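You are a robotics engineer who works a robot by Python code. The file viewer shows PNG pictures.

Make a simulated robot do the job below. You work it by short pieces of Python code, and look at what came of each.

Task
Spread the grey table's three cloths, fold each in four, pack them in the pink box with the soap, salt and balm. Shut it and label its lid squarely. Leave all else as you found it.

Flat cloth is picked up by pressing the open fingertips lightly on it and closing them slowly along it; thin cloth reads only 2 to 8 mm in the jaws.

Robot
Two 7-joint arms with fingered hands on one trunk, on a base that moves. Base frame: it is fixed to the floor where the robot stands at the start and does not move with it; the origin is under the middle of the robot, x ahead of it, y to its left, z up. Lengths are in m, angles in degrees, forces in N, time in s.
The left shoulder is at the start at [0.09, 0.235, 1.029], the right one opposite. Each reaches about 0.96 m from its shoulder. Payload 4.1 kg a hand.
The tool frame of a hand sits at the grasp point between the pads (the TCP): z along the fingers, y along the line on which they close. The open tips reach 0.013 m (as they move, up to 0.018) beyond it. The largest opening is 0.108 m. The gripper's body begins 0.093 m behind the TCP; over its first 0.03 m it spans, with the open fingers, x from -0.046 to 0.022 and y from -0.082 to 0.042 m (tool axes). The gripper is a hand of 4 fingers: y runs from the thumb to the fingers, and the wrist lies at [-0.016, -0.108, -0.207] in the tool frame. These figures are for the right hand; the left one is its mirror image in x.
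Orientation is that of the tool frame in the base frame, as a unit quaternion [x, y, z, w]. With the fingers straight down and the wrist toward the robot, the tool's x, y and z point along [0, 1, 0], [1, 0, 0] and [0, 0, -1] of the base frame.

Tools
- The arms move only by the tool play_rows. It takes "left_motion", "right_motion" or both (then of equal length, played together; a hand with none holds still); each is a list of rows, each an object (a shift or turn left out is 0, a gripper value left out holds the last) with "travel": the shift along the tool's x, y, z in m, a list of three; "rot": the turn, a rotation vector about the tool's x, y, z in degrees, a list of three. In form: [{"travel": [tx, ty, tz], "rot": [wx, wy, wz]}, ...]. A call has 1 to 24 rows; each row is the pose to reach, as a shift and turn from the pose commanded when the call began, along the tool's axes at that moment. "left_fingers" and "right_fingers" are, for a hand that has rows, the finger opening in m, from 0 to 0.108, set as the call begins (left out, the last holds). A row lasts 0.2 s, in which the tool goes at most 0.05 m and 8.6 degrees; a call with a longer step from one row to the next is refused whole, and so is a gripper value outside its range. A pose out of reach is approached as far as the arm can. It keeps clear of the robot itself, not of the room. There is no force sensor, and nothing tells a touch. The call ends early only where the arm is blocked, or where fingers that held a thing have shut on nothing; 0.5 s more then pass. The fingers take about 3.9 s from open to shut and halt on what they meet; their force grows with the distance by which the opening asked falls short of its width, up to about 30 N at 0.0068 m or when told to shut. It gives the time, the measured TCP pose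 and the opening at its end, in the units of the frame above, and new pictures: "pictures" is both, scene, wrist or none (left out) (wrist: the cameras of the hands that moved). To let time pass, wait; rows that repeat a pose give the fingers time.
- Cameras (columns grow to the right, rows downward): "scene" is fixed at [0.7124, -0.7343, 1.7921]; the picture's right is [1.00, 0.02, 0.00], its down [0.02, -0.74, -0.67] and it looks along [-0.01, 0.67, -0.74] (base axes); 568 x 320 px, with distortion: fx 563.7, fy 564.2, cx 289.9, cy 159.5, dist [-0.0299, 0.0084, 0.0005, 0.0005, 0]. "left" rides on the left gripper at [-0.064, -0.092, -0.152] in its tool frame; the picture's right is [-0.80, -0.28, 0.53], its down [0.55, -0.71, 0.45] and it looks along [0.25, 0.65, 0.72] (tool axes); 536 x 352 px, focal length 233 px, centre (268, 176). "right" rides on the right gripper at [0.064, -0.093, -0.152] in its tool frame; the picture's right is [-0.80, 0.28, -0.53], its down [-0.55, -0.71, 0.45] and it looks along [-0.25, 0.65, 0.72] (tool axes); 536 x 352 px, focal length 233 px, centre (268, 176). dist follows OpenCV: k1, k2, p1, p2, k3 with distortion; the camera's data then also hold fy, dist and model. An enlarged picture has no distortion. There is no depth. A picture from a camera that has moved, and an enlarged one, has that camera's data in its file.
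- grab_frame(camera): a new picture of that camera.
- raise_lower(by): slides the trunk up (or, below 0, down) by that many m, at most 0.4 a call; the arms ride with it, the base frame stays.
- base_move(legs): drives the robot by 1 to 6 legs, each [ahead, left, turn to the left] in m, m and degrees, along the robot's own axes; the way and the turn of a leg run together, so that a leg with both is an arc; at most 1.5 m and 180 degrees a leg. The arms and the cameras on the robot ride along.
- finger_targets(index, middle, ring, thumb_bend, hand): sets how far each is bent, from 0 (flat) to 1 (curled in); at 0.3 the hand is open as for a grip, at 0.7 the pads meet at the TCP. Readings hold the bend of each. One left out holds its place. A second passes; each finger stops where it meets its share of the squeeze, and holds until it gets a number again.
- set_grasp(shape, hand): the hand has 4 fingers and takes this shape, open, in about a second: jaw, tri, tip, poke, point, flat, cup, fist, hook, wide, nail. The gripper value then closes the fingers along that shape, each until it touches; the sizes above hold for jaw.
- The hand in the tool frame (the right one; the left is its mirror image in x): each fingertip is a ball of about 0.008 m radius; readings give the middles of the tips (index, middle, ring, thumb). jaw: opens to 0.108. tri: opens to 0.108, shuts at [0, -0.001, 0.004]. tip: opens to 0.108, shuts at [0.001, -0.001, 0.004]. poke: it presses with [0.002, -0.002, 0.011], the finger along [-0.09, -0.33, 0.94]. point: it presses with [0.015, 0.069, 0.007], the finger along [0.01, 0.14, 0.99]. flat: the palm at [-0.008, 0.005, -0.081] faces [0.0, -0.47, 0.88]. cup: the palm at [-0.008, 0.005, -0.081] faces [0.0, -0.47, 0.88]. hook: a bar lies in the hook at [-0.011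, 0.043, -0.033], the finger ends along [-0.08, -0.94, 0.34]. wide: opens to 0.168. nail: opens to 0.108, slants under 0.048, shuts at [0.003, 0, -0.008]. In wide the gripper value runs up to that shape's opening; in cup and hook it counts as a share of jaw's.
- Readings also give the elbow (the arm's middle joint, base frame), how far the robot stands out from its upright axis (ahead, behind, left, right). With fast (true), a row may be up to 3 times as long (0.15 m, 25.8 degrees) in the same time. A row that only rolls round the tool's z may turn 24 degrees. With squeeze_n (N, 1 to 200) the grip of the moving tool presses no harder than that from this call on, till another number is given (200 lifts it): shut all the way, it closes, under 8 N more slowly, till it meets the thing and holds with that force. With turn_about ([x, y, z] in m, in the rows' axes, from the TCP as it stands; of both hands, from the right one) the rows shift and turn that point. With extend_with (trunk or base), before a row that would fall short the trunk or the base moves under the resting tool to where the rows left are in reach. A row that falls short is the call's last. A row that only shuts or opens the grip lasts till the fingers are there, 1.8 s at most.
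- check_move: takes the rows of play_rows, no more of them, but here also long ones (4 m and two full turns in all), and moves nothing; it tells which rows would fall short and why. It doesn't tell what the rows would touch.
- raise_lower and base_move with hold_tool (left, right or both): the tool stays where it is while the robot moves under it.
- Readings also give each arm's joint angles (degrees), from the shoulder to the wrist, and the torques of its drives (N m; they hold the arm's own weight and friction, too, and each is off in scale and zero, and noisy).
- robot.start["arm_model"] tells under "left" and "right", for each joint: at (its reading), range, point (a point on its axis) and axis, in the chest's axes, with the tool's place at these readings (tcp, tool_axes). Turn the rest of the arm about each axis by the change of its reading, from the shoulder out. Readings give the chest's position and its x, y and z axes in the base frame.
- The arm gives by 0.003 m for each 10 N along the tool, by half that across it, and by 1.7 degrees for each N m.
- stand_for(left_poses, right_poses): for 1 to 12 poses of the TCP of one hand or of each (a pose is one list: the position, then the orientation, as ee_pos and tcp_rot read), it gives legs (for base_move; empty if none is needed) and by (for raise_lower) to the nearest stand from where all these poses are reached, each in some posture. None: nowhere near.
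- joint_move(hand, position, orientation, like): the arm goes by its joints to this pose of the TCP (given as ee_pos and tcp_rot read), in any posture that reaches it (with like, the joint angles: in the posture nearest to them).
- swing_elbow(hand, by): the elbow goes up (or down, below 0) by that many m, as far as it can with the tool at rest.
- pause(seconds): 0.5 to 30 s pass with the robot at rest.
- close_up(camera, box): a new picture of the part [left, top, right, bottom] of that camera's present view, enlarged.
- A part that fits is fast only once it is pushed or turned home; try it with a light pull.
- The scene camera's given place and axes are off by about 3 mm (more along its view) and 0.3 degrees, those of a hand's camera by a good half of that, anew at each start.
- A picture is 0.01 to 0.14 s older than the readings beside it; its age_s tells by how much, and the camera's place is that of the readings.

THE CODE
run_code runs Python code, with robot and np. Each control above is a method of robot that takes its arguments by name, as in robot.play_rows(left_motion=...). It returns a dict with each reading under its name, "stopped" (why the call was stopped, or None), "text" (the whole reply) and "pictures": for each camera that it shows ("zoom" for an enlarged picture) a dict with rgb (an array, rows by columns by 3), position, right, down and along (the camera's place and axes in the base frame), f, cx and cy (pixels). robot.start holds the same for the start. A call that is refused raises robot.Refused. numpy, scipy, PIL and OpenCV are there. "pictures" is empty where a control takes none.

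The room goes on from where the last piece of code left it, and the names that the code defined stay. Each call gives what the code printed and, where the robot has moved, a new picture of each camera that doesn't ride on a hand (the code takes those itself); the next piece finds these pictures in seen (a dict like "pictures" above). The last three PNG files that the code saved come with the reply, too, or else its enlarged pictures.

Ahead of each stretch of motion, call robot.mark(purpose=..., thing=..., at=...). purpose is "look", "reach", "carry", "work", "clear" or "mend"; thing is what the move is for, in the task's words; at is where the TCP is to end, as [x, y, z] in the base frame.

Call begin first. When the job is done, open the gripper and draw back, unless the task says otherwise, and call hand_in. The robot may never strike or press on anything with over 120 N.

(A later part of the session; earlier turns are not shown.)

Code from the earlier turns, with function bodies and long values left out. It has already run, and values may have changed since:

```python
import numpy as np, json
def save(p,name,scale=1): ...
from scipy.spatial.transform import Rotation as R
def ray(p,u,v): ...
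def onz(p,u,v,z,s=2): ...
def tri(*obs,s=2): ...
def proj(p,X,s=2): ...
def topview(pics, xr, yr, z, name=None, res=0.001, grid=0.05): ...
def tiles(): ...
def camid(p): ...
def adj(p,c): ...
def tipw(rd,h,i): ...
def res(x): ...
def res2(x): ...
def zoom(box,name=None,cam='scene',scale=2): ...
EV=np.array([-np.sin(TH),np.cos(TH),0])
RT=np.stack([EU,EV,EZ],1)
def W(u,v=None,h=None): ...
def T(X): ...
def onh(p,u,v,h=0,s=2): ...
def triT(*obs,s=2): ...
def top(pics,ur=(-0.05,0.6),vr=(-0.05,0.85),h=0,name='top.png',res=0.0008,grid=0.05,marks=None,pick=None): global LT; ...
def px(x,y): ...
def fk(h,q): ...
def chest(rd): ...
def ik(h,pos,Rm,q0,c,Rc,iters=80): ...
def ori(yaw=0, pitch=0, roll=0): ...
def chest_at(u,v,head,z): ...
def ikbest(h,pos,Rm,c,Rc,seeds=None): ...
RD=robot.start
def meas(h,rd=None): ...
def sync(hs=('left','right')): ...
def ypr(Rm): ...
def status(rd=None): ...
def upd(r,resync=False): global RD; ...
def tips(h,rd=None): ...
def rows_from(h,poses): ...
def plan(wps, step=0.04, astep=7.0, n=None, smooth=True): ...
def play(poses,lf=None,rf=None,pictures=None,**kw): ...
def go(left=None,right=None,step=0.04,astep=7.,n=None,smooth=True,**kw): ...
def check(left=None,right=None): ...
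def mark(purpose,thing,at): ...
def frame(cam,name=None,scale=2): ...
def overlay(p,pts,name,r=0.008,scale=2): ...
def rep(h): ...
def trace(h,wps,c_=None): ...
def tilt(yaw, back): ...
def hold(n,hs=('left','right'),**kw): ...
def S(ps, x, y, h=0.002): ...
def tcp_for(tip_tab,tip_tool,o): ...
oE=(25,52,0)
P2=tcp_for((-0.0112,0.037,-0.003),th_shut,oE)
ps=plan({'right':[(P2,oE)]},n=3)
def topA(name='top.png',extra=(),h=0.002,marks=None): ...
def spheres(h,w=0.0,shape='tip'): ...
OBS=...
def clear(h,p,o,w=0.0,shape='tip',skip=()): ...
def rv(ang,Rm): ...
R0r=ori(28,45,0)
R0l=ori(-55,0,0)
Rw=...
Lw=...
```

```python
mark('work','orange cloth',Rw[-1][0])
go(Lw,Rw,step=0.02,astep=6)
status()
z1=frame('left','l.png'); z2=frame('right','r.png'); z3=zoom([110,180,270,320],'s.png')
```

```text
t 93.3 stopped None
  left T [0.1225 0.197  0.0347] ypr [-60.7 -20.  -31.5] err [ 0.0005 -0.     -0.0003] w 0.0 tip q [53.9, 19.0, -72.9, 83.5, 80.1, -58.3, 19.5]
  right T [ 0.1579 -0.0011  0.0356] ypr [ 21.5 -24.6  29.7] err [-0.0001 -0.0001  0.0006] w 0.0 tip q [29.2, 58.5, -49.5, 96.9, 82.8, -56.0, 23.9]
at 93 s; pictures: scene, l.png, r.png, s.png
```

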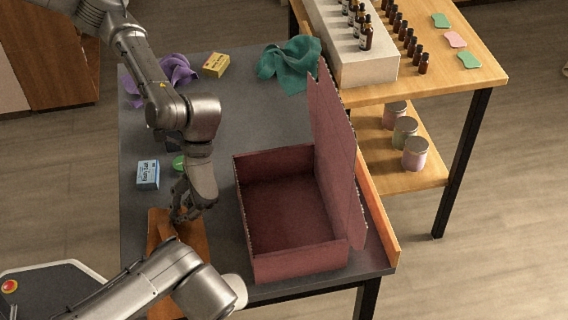

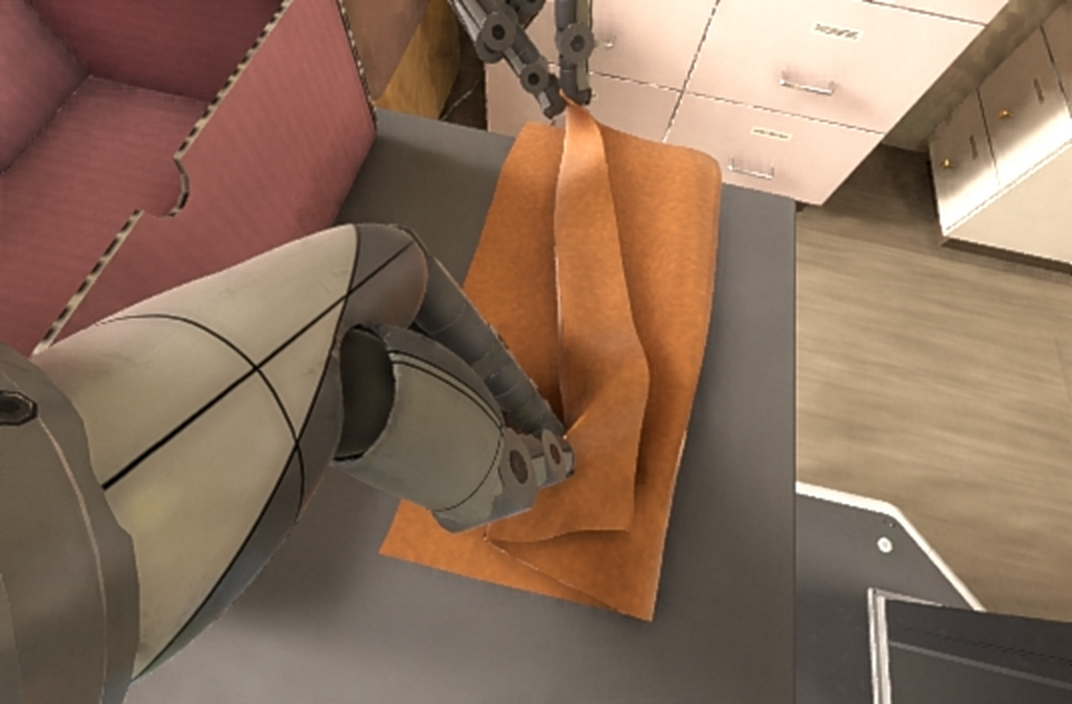

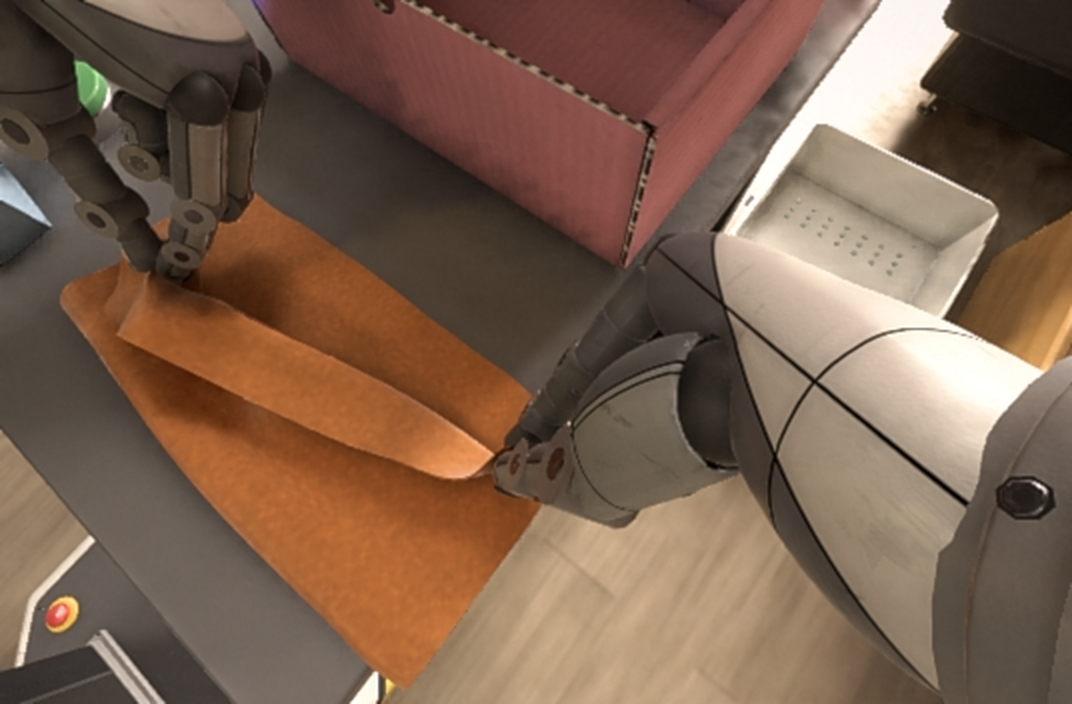

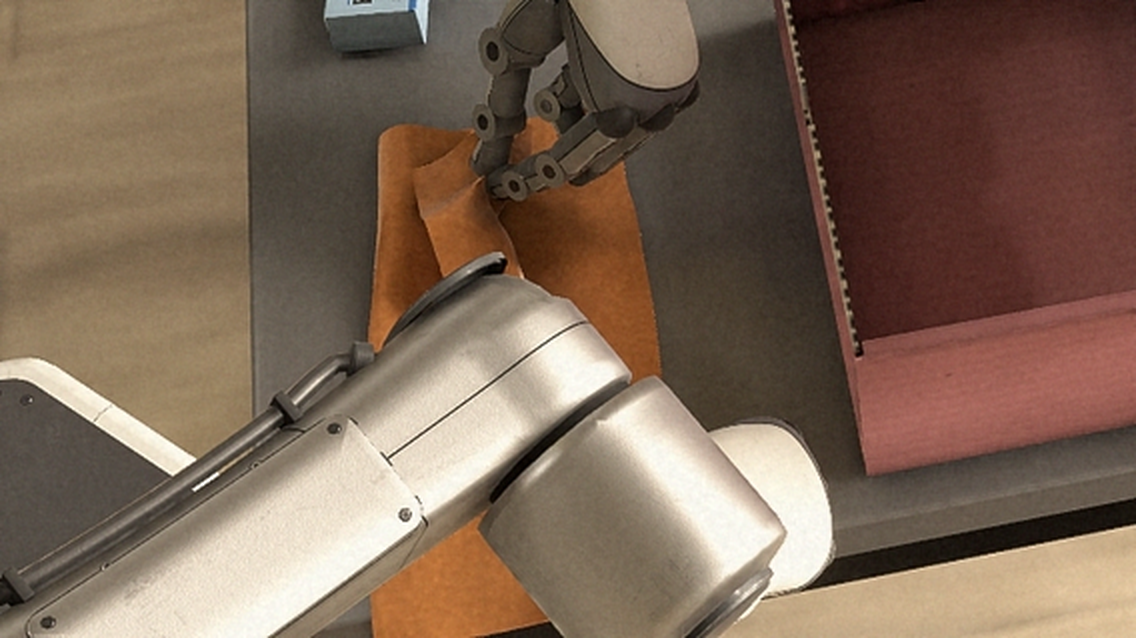

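```python
print('farL',onh(z1,380,552,0.002),'farR',onh(z1,524,124,0.0),onh(z2,530,393,0.001))
print('foldL',triT((z1,652,620),(z2,62,292)),'foldR',triT((z1,718,165),(z2,405,688)))
print('tail corner',triT((z1,629,530),(z3,415,168)),'crease end',triT((z1,485,537),(z3,472,132)))
_=top([z1],(-0.02,0.26),(-0.06,0.30),h=0.002,res=0.0004,grid=0.02)
```

```text
farL [0.1797 0.2495 0.002 ] farR [ 0.1804 -0.0106  0.    ] [0.1803 0.0182 0.001 ]
foldL (array([0.0681, 0.2484, 0.0125]), [0.0022, 0.0022]) foldR (array([ 0.0507, -0.0177, -0.0039]), [0.0015, 0.0015])
tail corner (array([0.0814, 0.2181, 0.0193]), [0.0, 0.0]) crease end (array([0.1235, 0.2314, 0.0258]), [0.014, 0.014])
at 93 s; pictures: top.png
```

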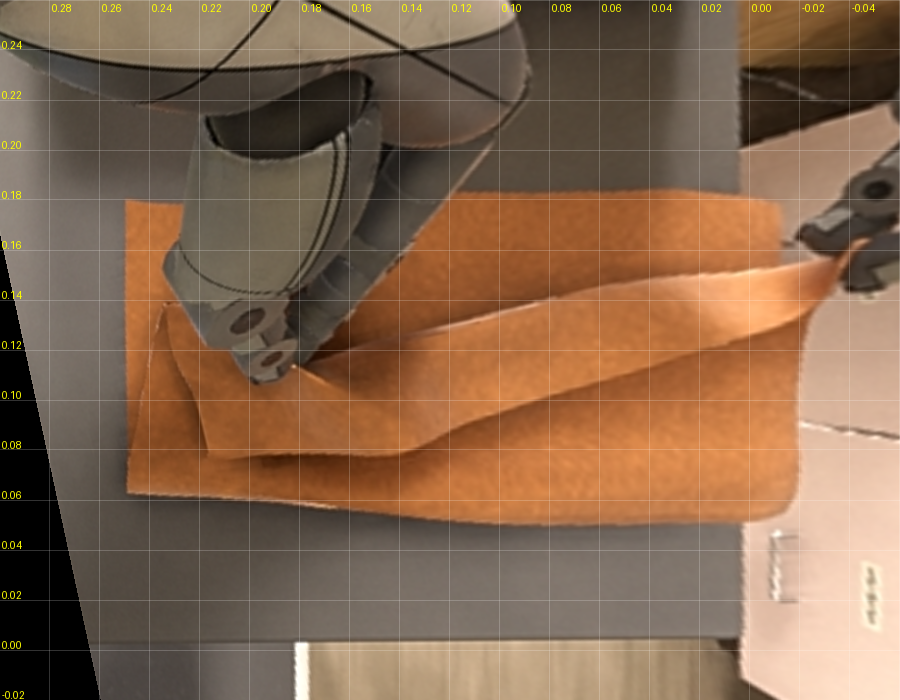

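```python
go([((0.122,0.198,0.024),rv(40,R0l))],[((0.172,-0.001,0.022),rv(78,R0r))],step=0.008)
mark('clear','orange cloth',(0.125,0.22,0.10))
go([((0.122,0.198,0.027),rv(40,R0l))],n=1,lf=0.022)
go([((0.128,0.215,0.065),rv(25,R0l)),((0.125,0.235,0.11),rv(5,R0l))],step=0.02)
status()
z1=frame('left','l.png'); z2=frame('right','r.png'); z3=zoom([110,180,270,320],'s.png')
```

```text
t 97.6 stopped None
  left T [0.1238 0.2345 0.1102] ypr [-55.1  -2.9  -4.1] err [-0.0012 -0.0005  0.0002] w 0.0205 tip q [50.1, 31.6, -76.9, 114.9, 35.3, -59.6, 42.3]
  right T [ 0.1718 -0.001   0.0226] ypr [ 22.1 -27.4  30.9] err [-0.0002  0.      0.0006] w 0.0 tip q [32.0, 55.0, -50.4, 89.8, 85.7, -59.1, 20.8]
at 98 s; pictures: scene, l.png, r.png, s.png
```

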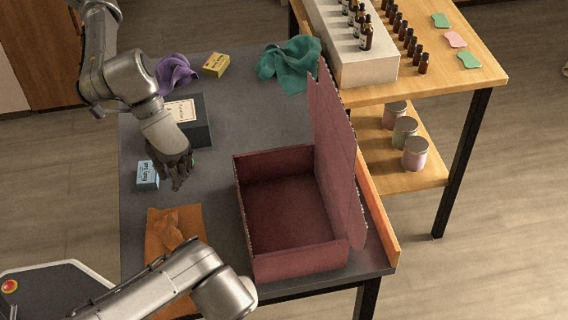

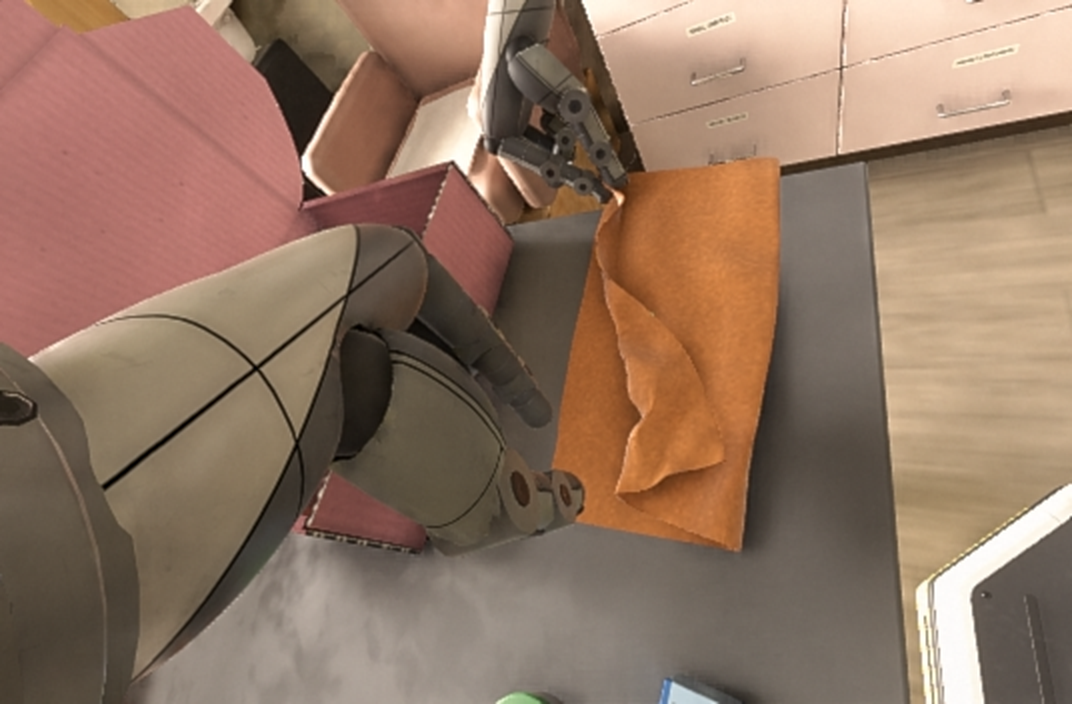

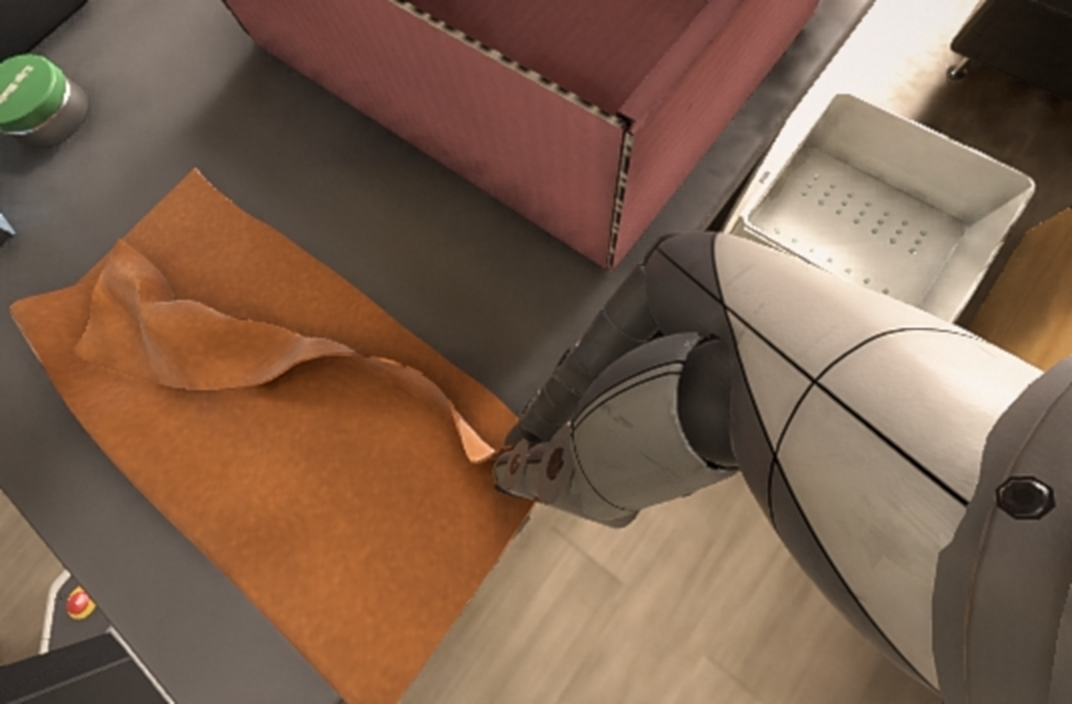

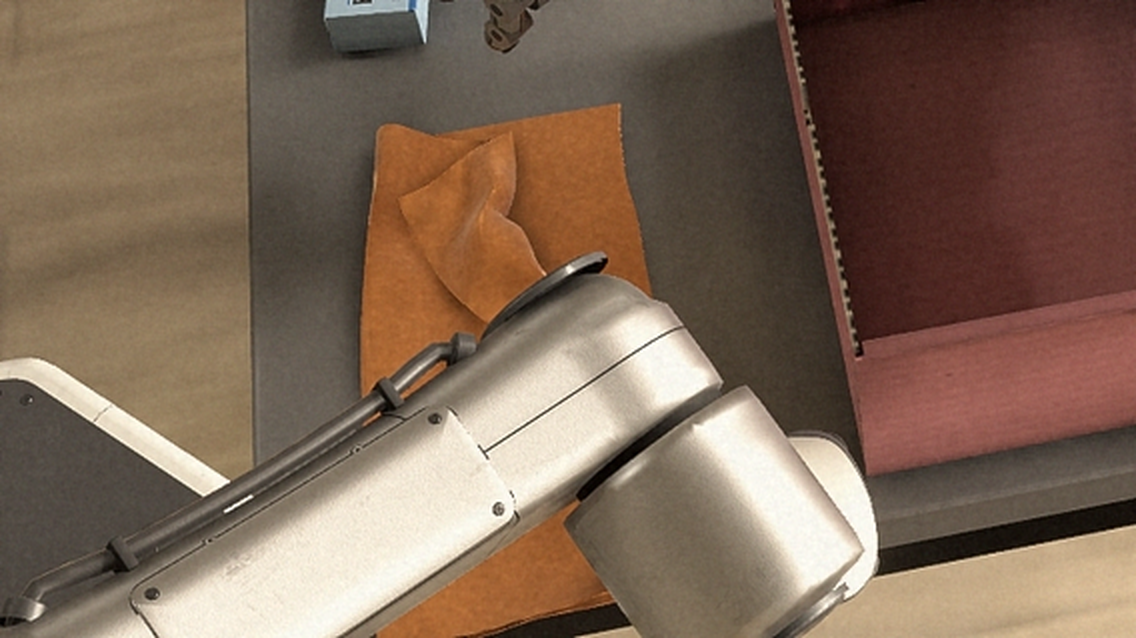

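```python
z1=zoom([280,120,400,285],'l.png',cam='left'); z2=zoom([0,100,190,225],'r.png',cam='right'); z3=zoom([138,198,208,248],'s.png')
```

```text
at 98 s; pictures: l.png, r.png, s.png
```

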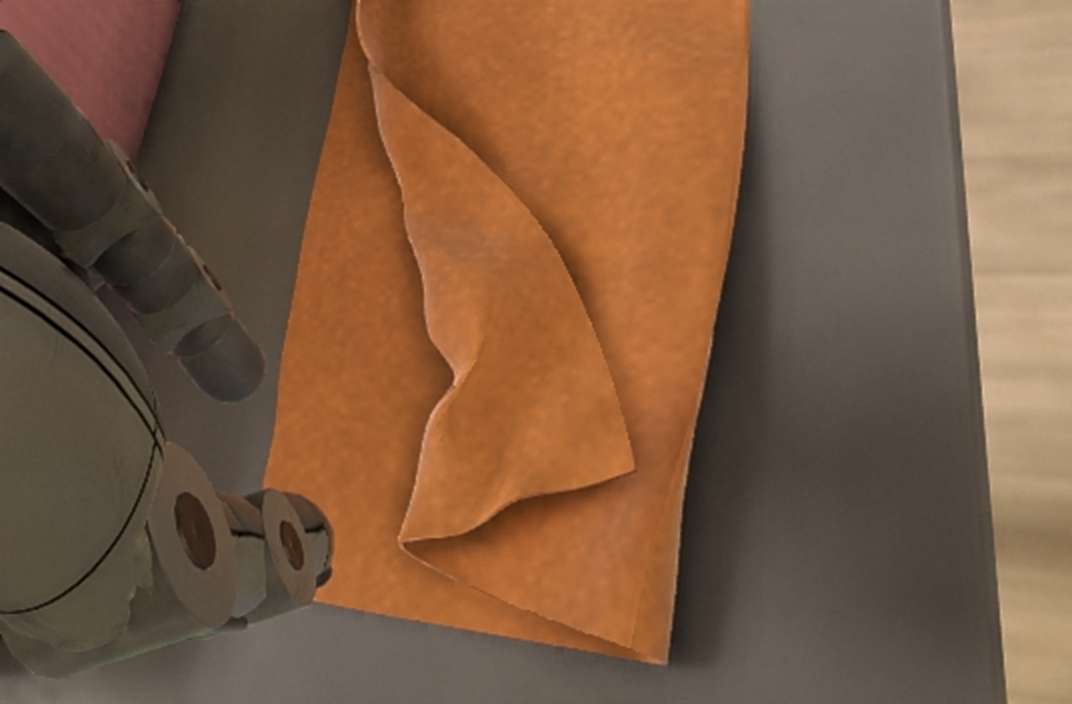

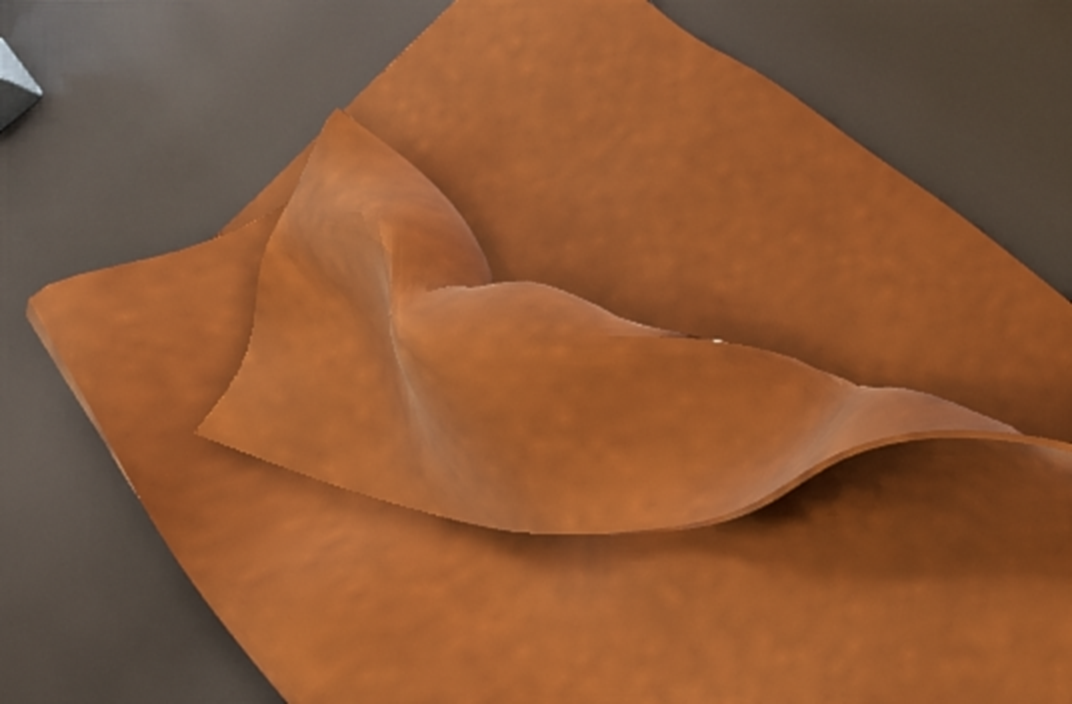

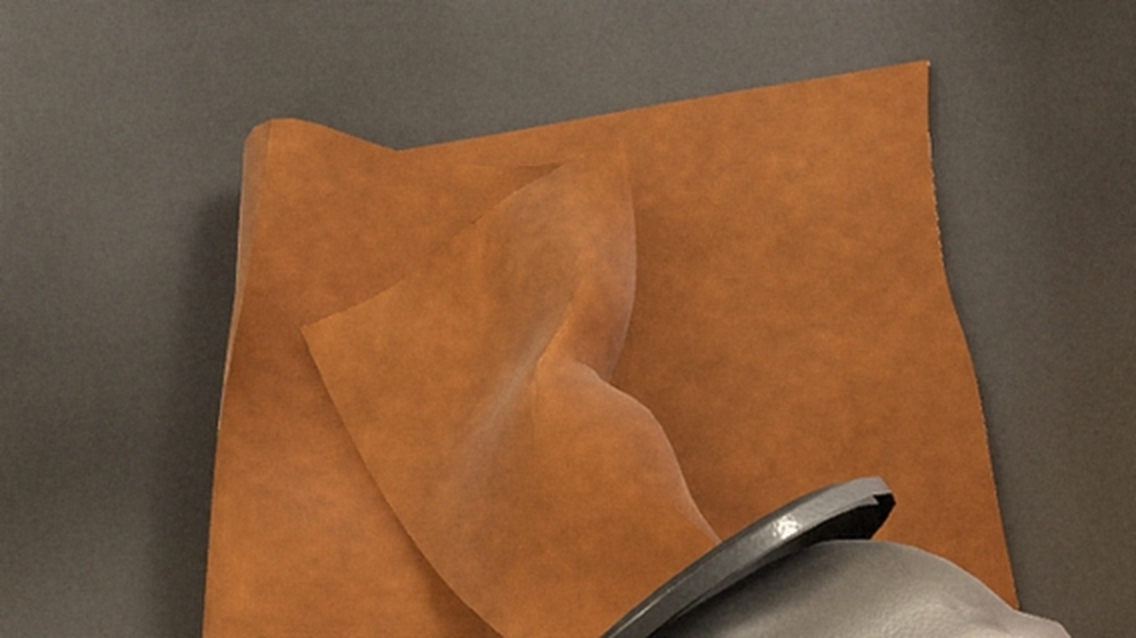

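```python
print('corner',triT((z1,635,468),(z2,196,433),(z3,302,327)))
print('crease',triT((z1,400,542),(z2,341,109),(z3,624,141)))
print('apex',triT((z1,457,380),(z2,397,322),(z3,540,362)))
def curve(pa,ca,pb,cb):
    cb=np.array(cb,float); s=np.linspace(0,len(cb)-1,200); cbi=np.stack([np.interp(s,np.arange(len(cb)),cb[:,i]) for i in(0,1)],1)
    for a in ca:
        rs=[triT((pa,*a),(pb,*b)) for b in cbi]; i=int(np.argmin([r[1][0] for r in rs])); print('  ',a,rs[i][0],rs[i][1][0],i)
side2=[(196,433),(232,385),(252,335),(258,275),(275,220),(300,172),(322,132),(341,109)]
side3=[(302,327),(350,310),(400,283),(450,240),(500,200),(560,166),(624,141)]
side1=[(600,479),(560,490),(520,500),(480,525),(440,538)]
curve(z1,side1,z2,side2); curve(z1,side1,z3,side3)
```

```text
corner (array([0.0711, 0.2057, 0.0128]), [0.0007, 0.0016, 0.0012])
crease (array([0.127 , 0.2324, 0.0142]), [0.0006, 0.0013, 0.0009])
apex (array([0.1116, 0.1865, 0.0189]), [0.0058, 0.0048, 0.0011])
   (600, 479) [0.0801 0.209  0.0105] 0.0 33
   (560, 490) [0.0891 0.2132 0.0118] 0.0 63
   (520, 500) [0.098  0.2176 0.0147] 0.0 91
   (480, 525) [0.1075 0.225  0.0138] 0.0001 123
   (440, 538) [0.1175 0.2297 0.0134] 0.0 158
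   (600, 479) [0.0798 0.2094 0.0123] 0.0 35
   (560, 490) [0.089  0.2134 0.0128] 0.0 70
   (520, 500) [0.0976 0.2178 0.0158] 0.0001 101
   (480, 525) [0.107  0.2253 0.0151] 0.0001 136
   (440, 538) [0.117  0.23   0.0149] 0.0 168
at 98 s; pictures: none, as the robot has not moved
```

```python
oF=(-65,16,0); thL=[0.0006,-0.0205,0.0032]
print(RD['left_fingertips'])
Pa=tcp_for((0.085,0.240,0.03),thL,oF); Pb=tcp_for((0.088,0.232,0.0135),thL,oF); Pc=tcp_for((0.094,0.218,0.0125),thL,oF)
print(Pa,Pb,Pc,clear('left',Pb,oF,0.024))
mark('mend','orange cloth',Pc)
go([(Pa,oF),(Pb,oF),(Pc,oF)],step=[0.025,0.01,0.005],lf=0.025)
rep('left')
z1=zoom([220,130,370,290],'l.png',cam='left'); z2=zoom([0,100,190,225],'r.png',cam='right'); z3=zoom([138,198,208,248],'s.png')
```

```text
[[-0.0005, 0.0189, 0.0048], [0.0087, -0.0035, -0.0518], [0.0268, -0.0074, -0.06], [0.0009, -0.0201, 0.0024]]
[0.0924 0.2227 0.0387] [0.0954 0.2147 0.0222] [0.1014 0.2007 0.0212] [(0.016, 'table', 5), (0.032, 'salt', 6)]
left t 100.1 w 0.0221 TCP [0.1017 0.2001 0.0215] err [ 0.0003 -0.0006  0.0003] ypr [-64.9  16.    0.2] 
   tool tips [0.0002, 0.0198, 0.0052] [0.0004, -0.0211, 0.004] tab [0.1106 0.1817 0.022 ] [0.0939 0.2177 0.0118]
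at 100 s; pictures: scene, l.png, r.png, s.png
```

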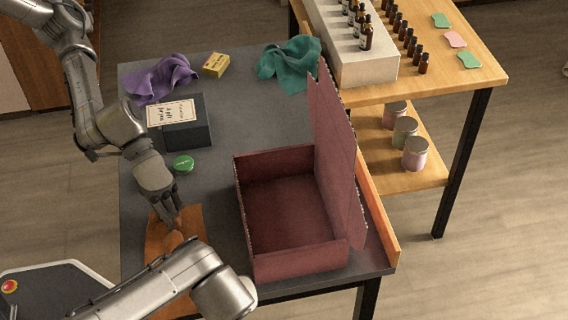

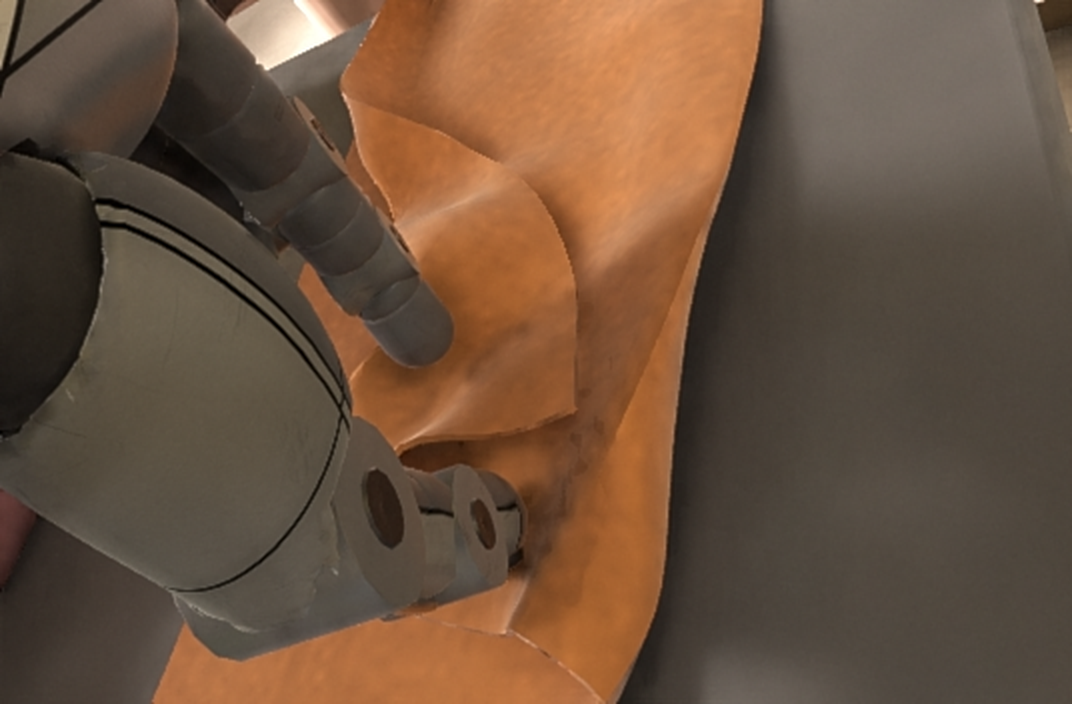

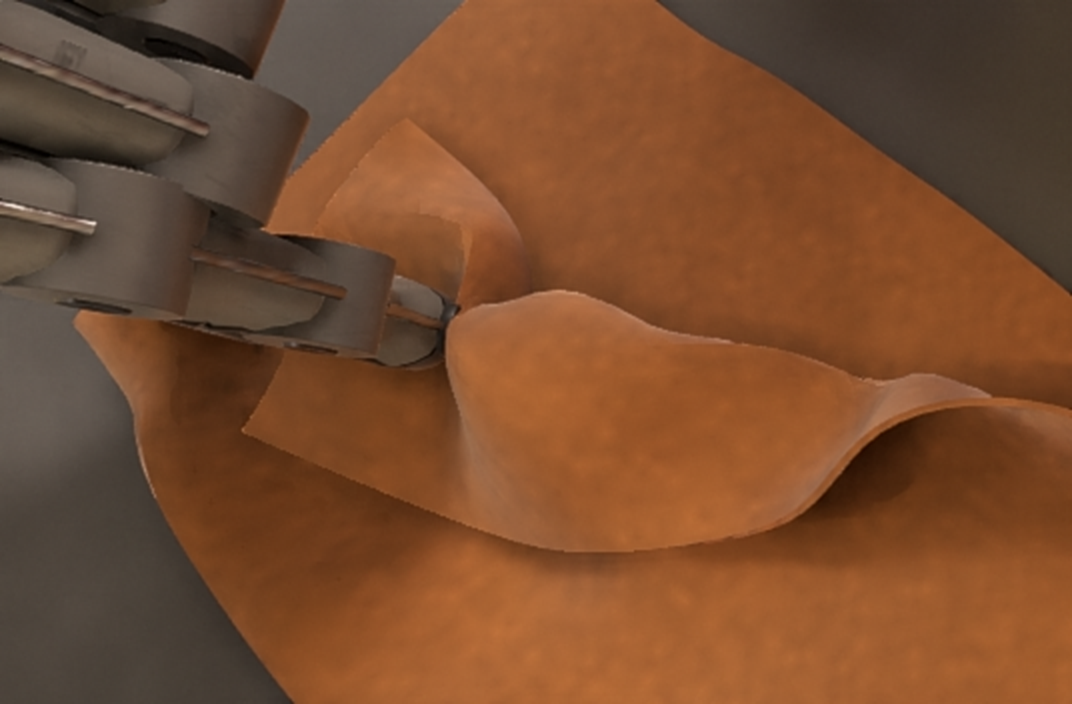

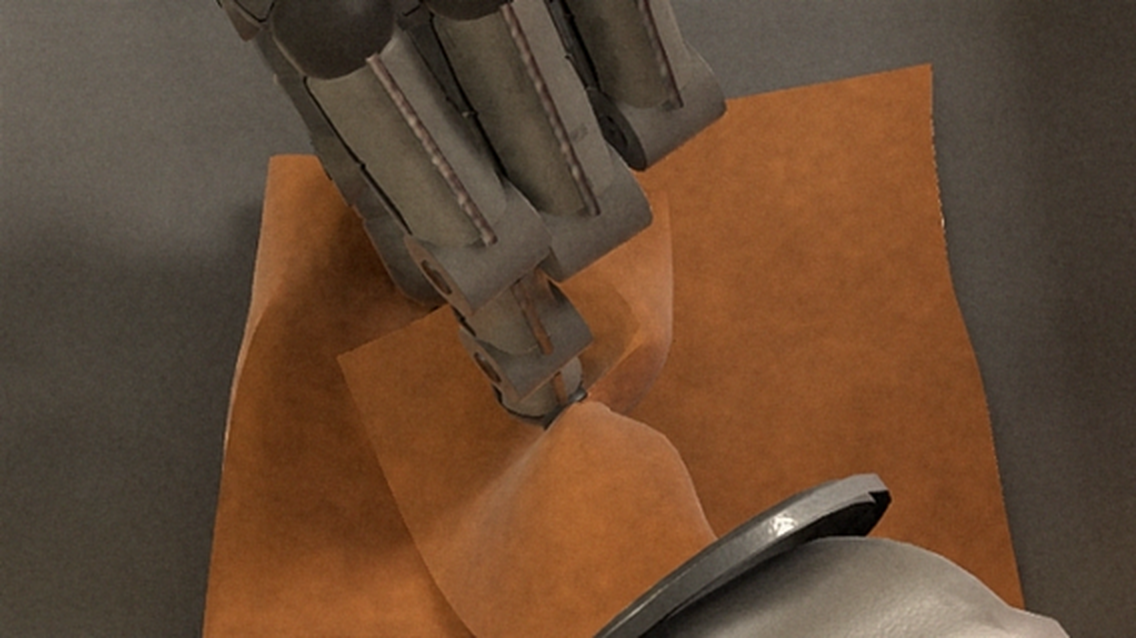

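```python
Pd=tcp_for((0.095,0.2145,0.0135),[-0.001,-0.007,0.003],oF); print(Pd)
ps=plan({'left':[(Pd,oF)]},n=5); ps['left']+=[ps['left'][-1]]
play(ps,lf=0.0,squeeze_n=15)
rep('left')
z1=zoom([220,130,370,290],'l.png',cam='left'); z2=zoom([0,100,190,225],'r.png',cam='right'); z3=zoom([138,198,208,248],'s.png')
```

```text
[0.0984 0.2096 0.0183]
left t 101.8 w 0.0 TCP [0.0982 0.2092 0.0182] err [-0.0002 -0.0004 -0.0001] ypr [-64.9  16.    0.2] 
   tool tips [-0.0016, 0.0044, 0.0049] [-0.0005, -0.0062, 0.0043] tab [0.0992 0.2035 0.0147] [0.0958 0.2133 0.0124]
at 102 s; pictures: scene, l.png, r.png, s.png
```

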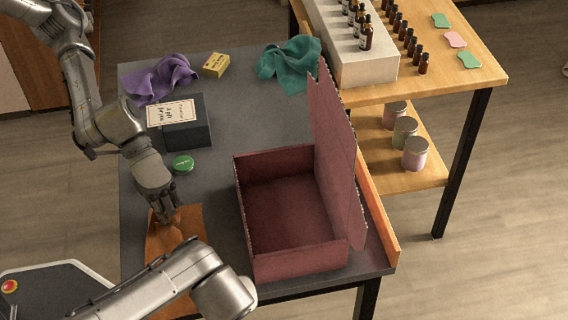

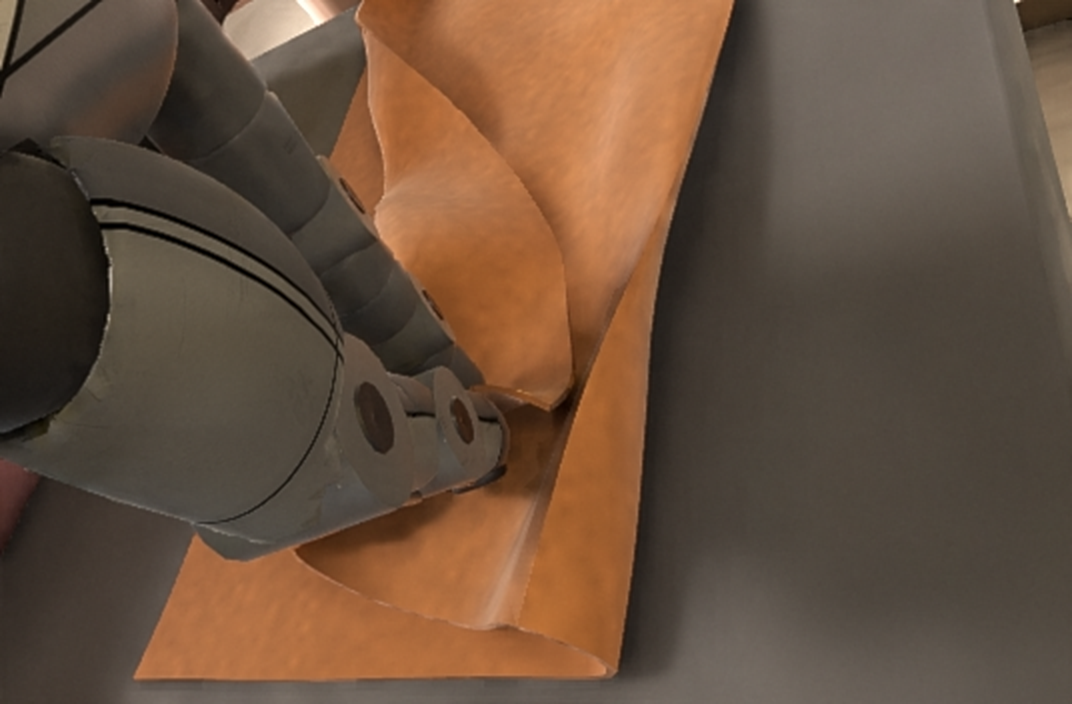

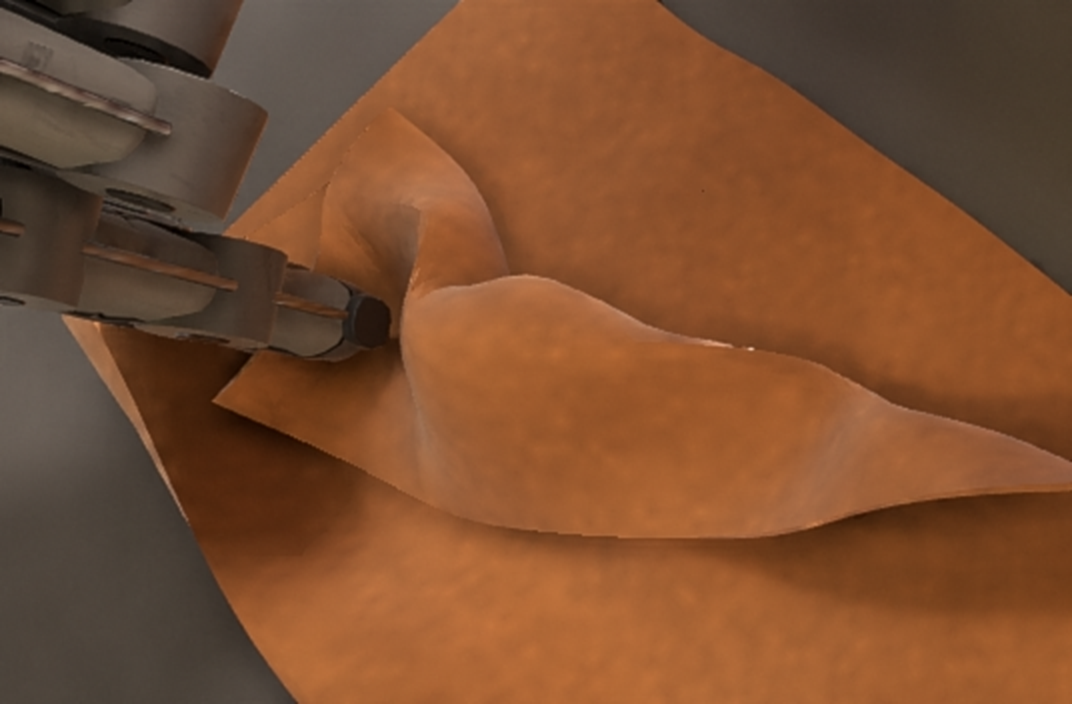

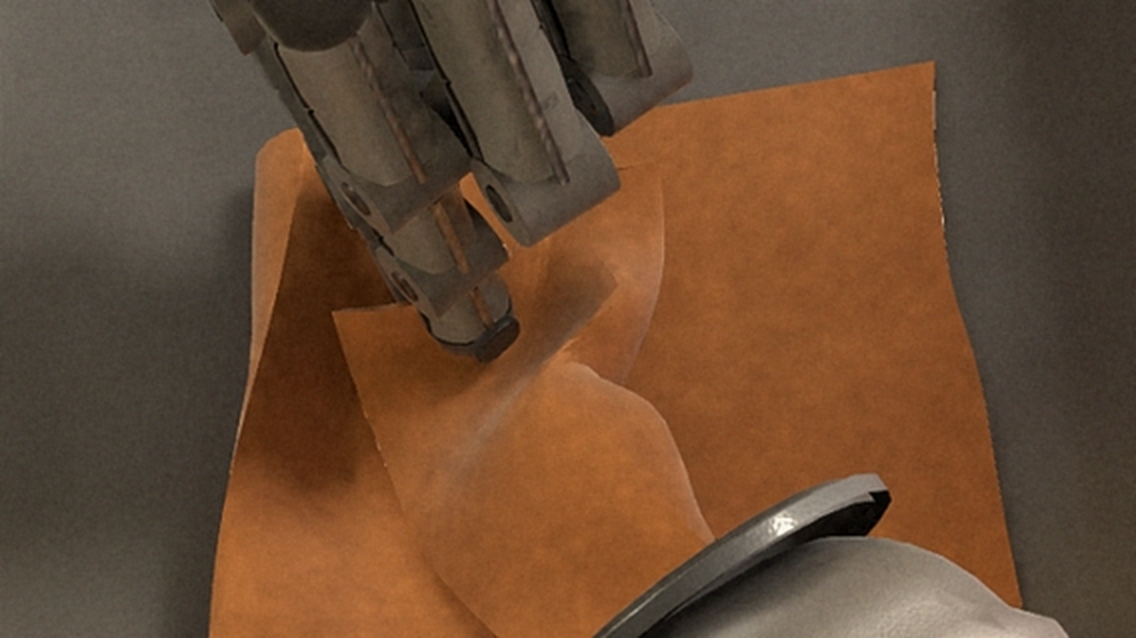

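```python
RF=ori(*oF)
Lw=[((0.105,0.216,0.04),rv(10,RF)),((0.125,0.228,0.06),rv(32,RF)),((0.150,0.238,0.04),rv(52,RF))]
for p,o in Lw: print(clear('left',p,o))
print(clear('left',(0.158,0.241,0.022),rv(55,RF)))
mark('mend','orange cloth',Lw[-1][0])
go(Lw,step=0.015,astep=6)
rep('left')
z1=zoom([200,100,400,300],'l.png',cam='left'); z2=zoom([0,50,280,270],'r.png',cam='right'); z3=zoom([138,188,218,248],'s.png')
```

```text
[(0.038, 'table', 5), (0.047, 'salt', 6)]
[(0.051, 'boxF', 9), (0.06, 'boxL', 9)]
[(-0.004, 'boxF', 10), (-0.003, 'boxL', 10)]
[(-0.017, 'boxF', 10), (-0.016, 'boxL', 10)]
left t 104.1 w 0.0 TCP [0.15   0.2373 0.0397] err [ 0.     -0.0007 -0.0003] ypr [-61.9  -8.8 -46.4] 
   tool tips [-0.0016, 0.0044, 0.0049] [-0.0017, -0.0047, 0.0032] tab [0.1478 0.2316 0.0368] [0.1447 0.2399 0.0395]
at 104 s; pictures: scene, l.png, r.png, s.png
```

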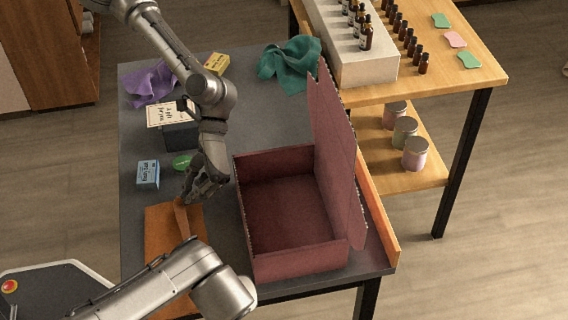

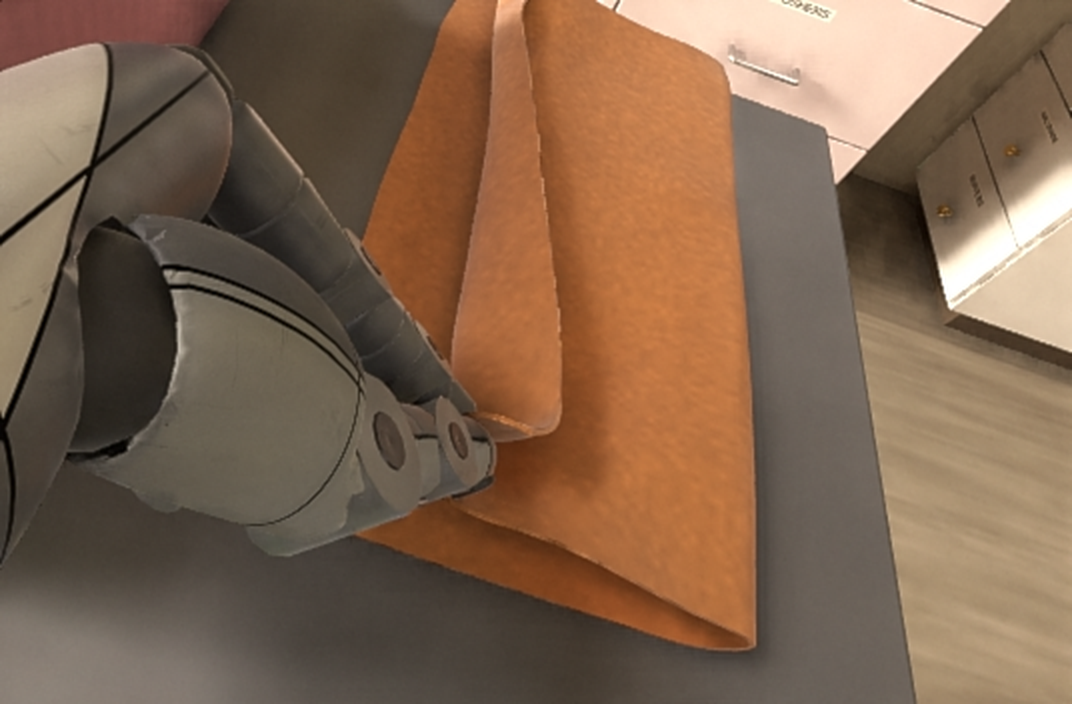

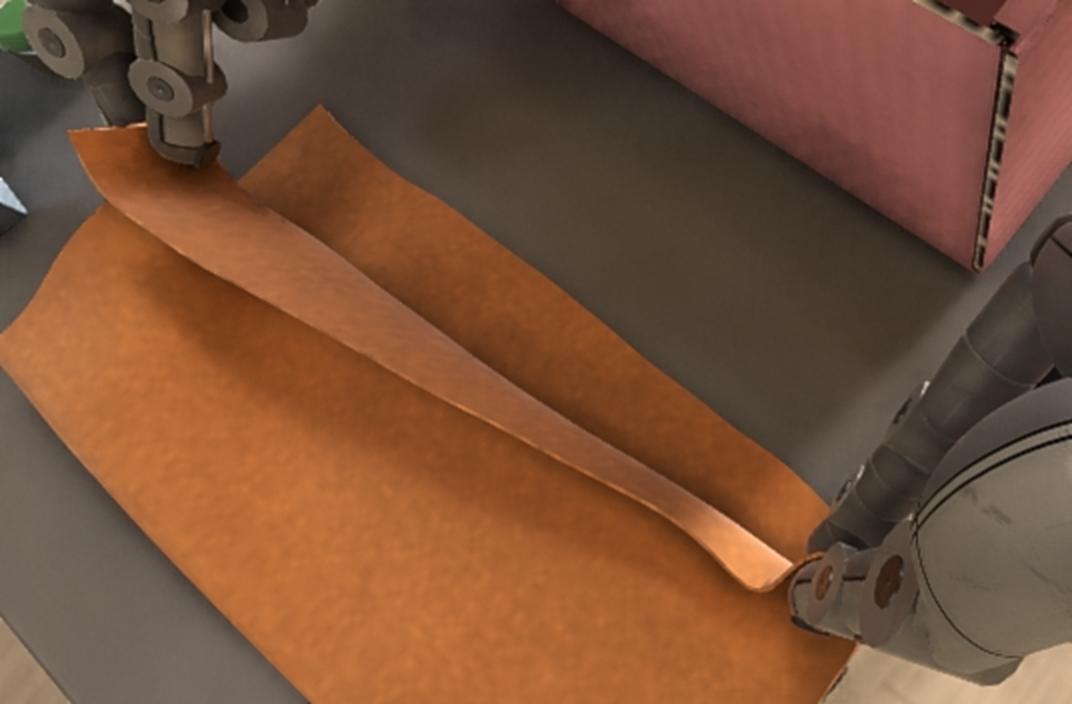

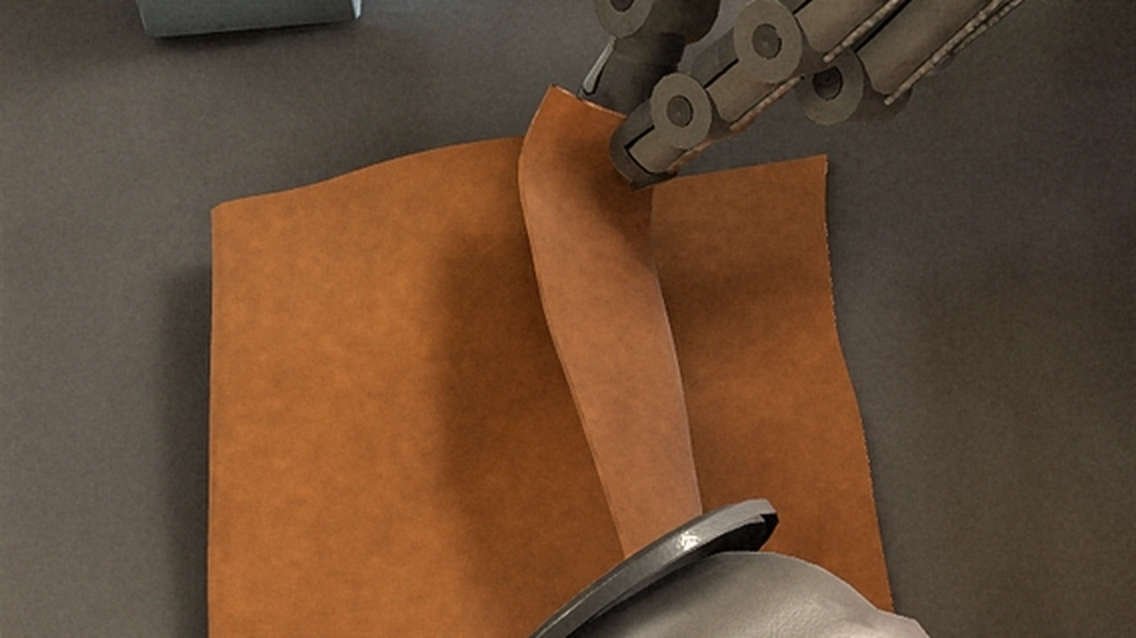

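```python
Lw=[((0.153,0.241,0.036),rv(46,RF)),((0.175,0.252,0.06),rv(25,RF)),((0.16,0.275,0.12),ori(-60,5,0))]
Rw=[((0.172,-0.001,0.02),rv(78,R0r)),((0.19,-0.012,0.045),rv(68,R0r)),((0.16,-0.05,0.10),ori(50,0,12))]
for h,w in(('left',Lw),('right',Rw)):
    for p,o in w: print(h,clear(h,p,o,0.016))
mark('clear','orange cloth',Lw[-1][0])
go(Lw[:1],Rw[:1],n=1)
hold(1,lf=0.016,rf=0.016)
go(Lw[1:],Rw[1:],step=[0.015,0.025])
status()
z1=frame('left','l.png'); z2=frame('right','r.png'); z3=zoom([110,180,270,320],'s.png')
```

```text
left [(0.002, 'boxF', 10), (0.002, 'boxL', 10)]
left [(0.024, 'boxF', 16), (0.027, 'boxL', 9)]
left [(0.085, 'boxF', 16), (0.085, 'boxL', 16)]
right [(0.006, 'table', 1), (0.023, 'boxF', 3)]
right [(0.025, 'boxF', 2), (0.025, 'boxR', 2)]
right [(0.085, 'boxF', 2), (0.085, 'boxR', 2)]
t 109.4 stopped None
  left T [0.1598 0.2747 0.1201] ypr [-60.1   4.9   0.4] err [-0.0002 -0.0003  0.0001] w 0.0185 tip q [57.3, 41.9, -87.3, 115.1, 28.7, -41.0, 45.5]
  right T [ 0.1603 -0.0491  0.1007] ypr [49.8  0.  11.9] err [0.0003 0.0009 0.0007] w 0.0169 tip q [22.8, 69.5, -40.4, 107.4, 91.3, -46.7, -20.4]
at 109 s; pictures: scene, l.png, r.png, s.png
```

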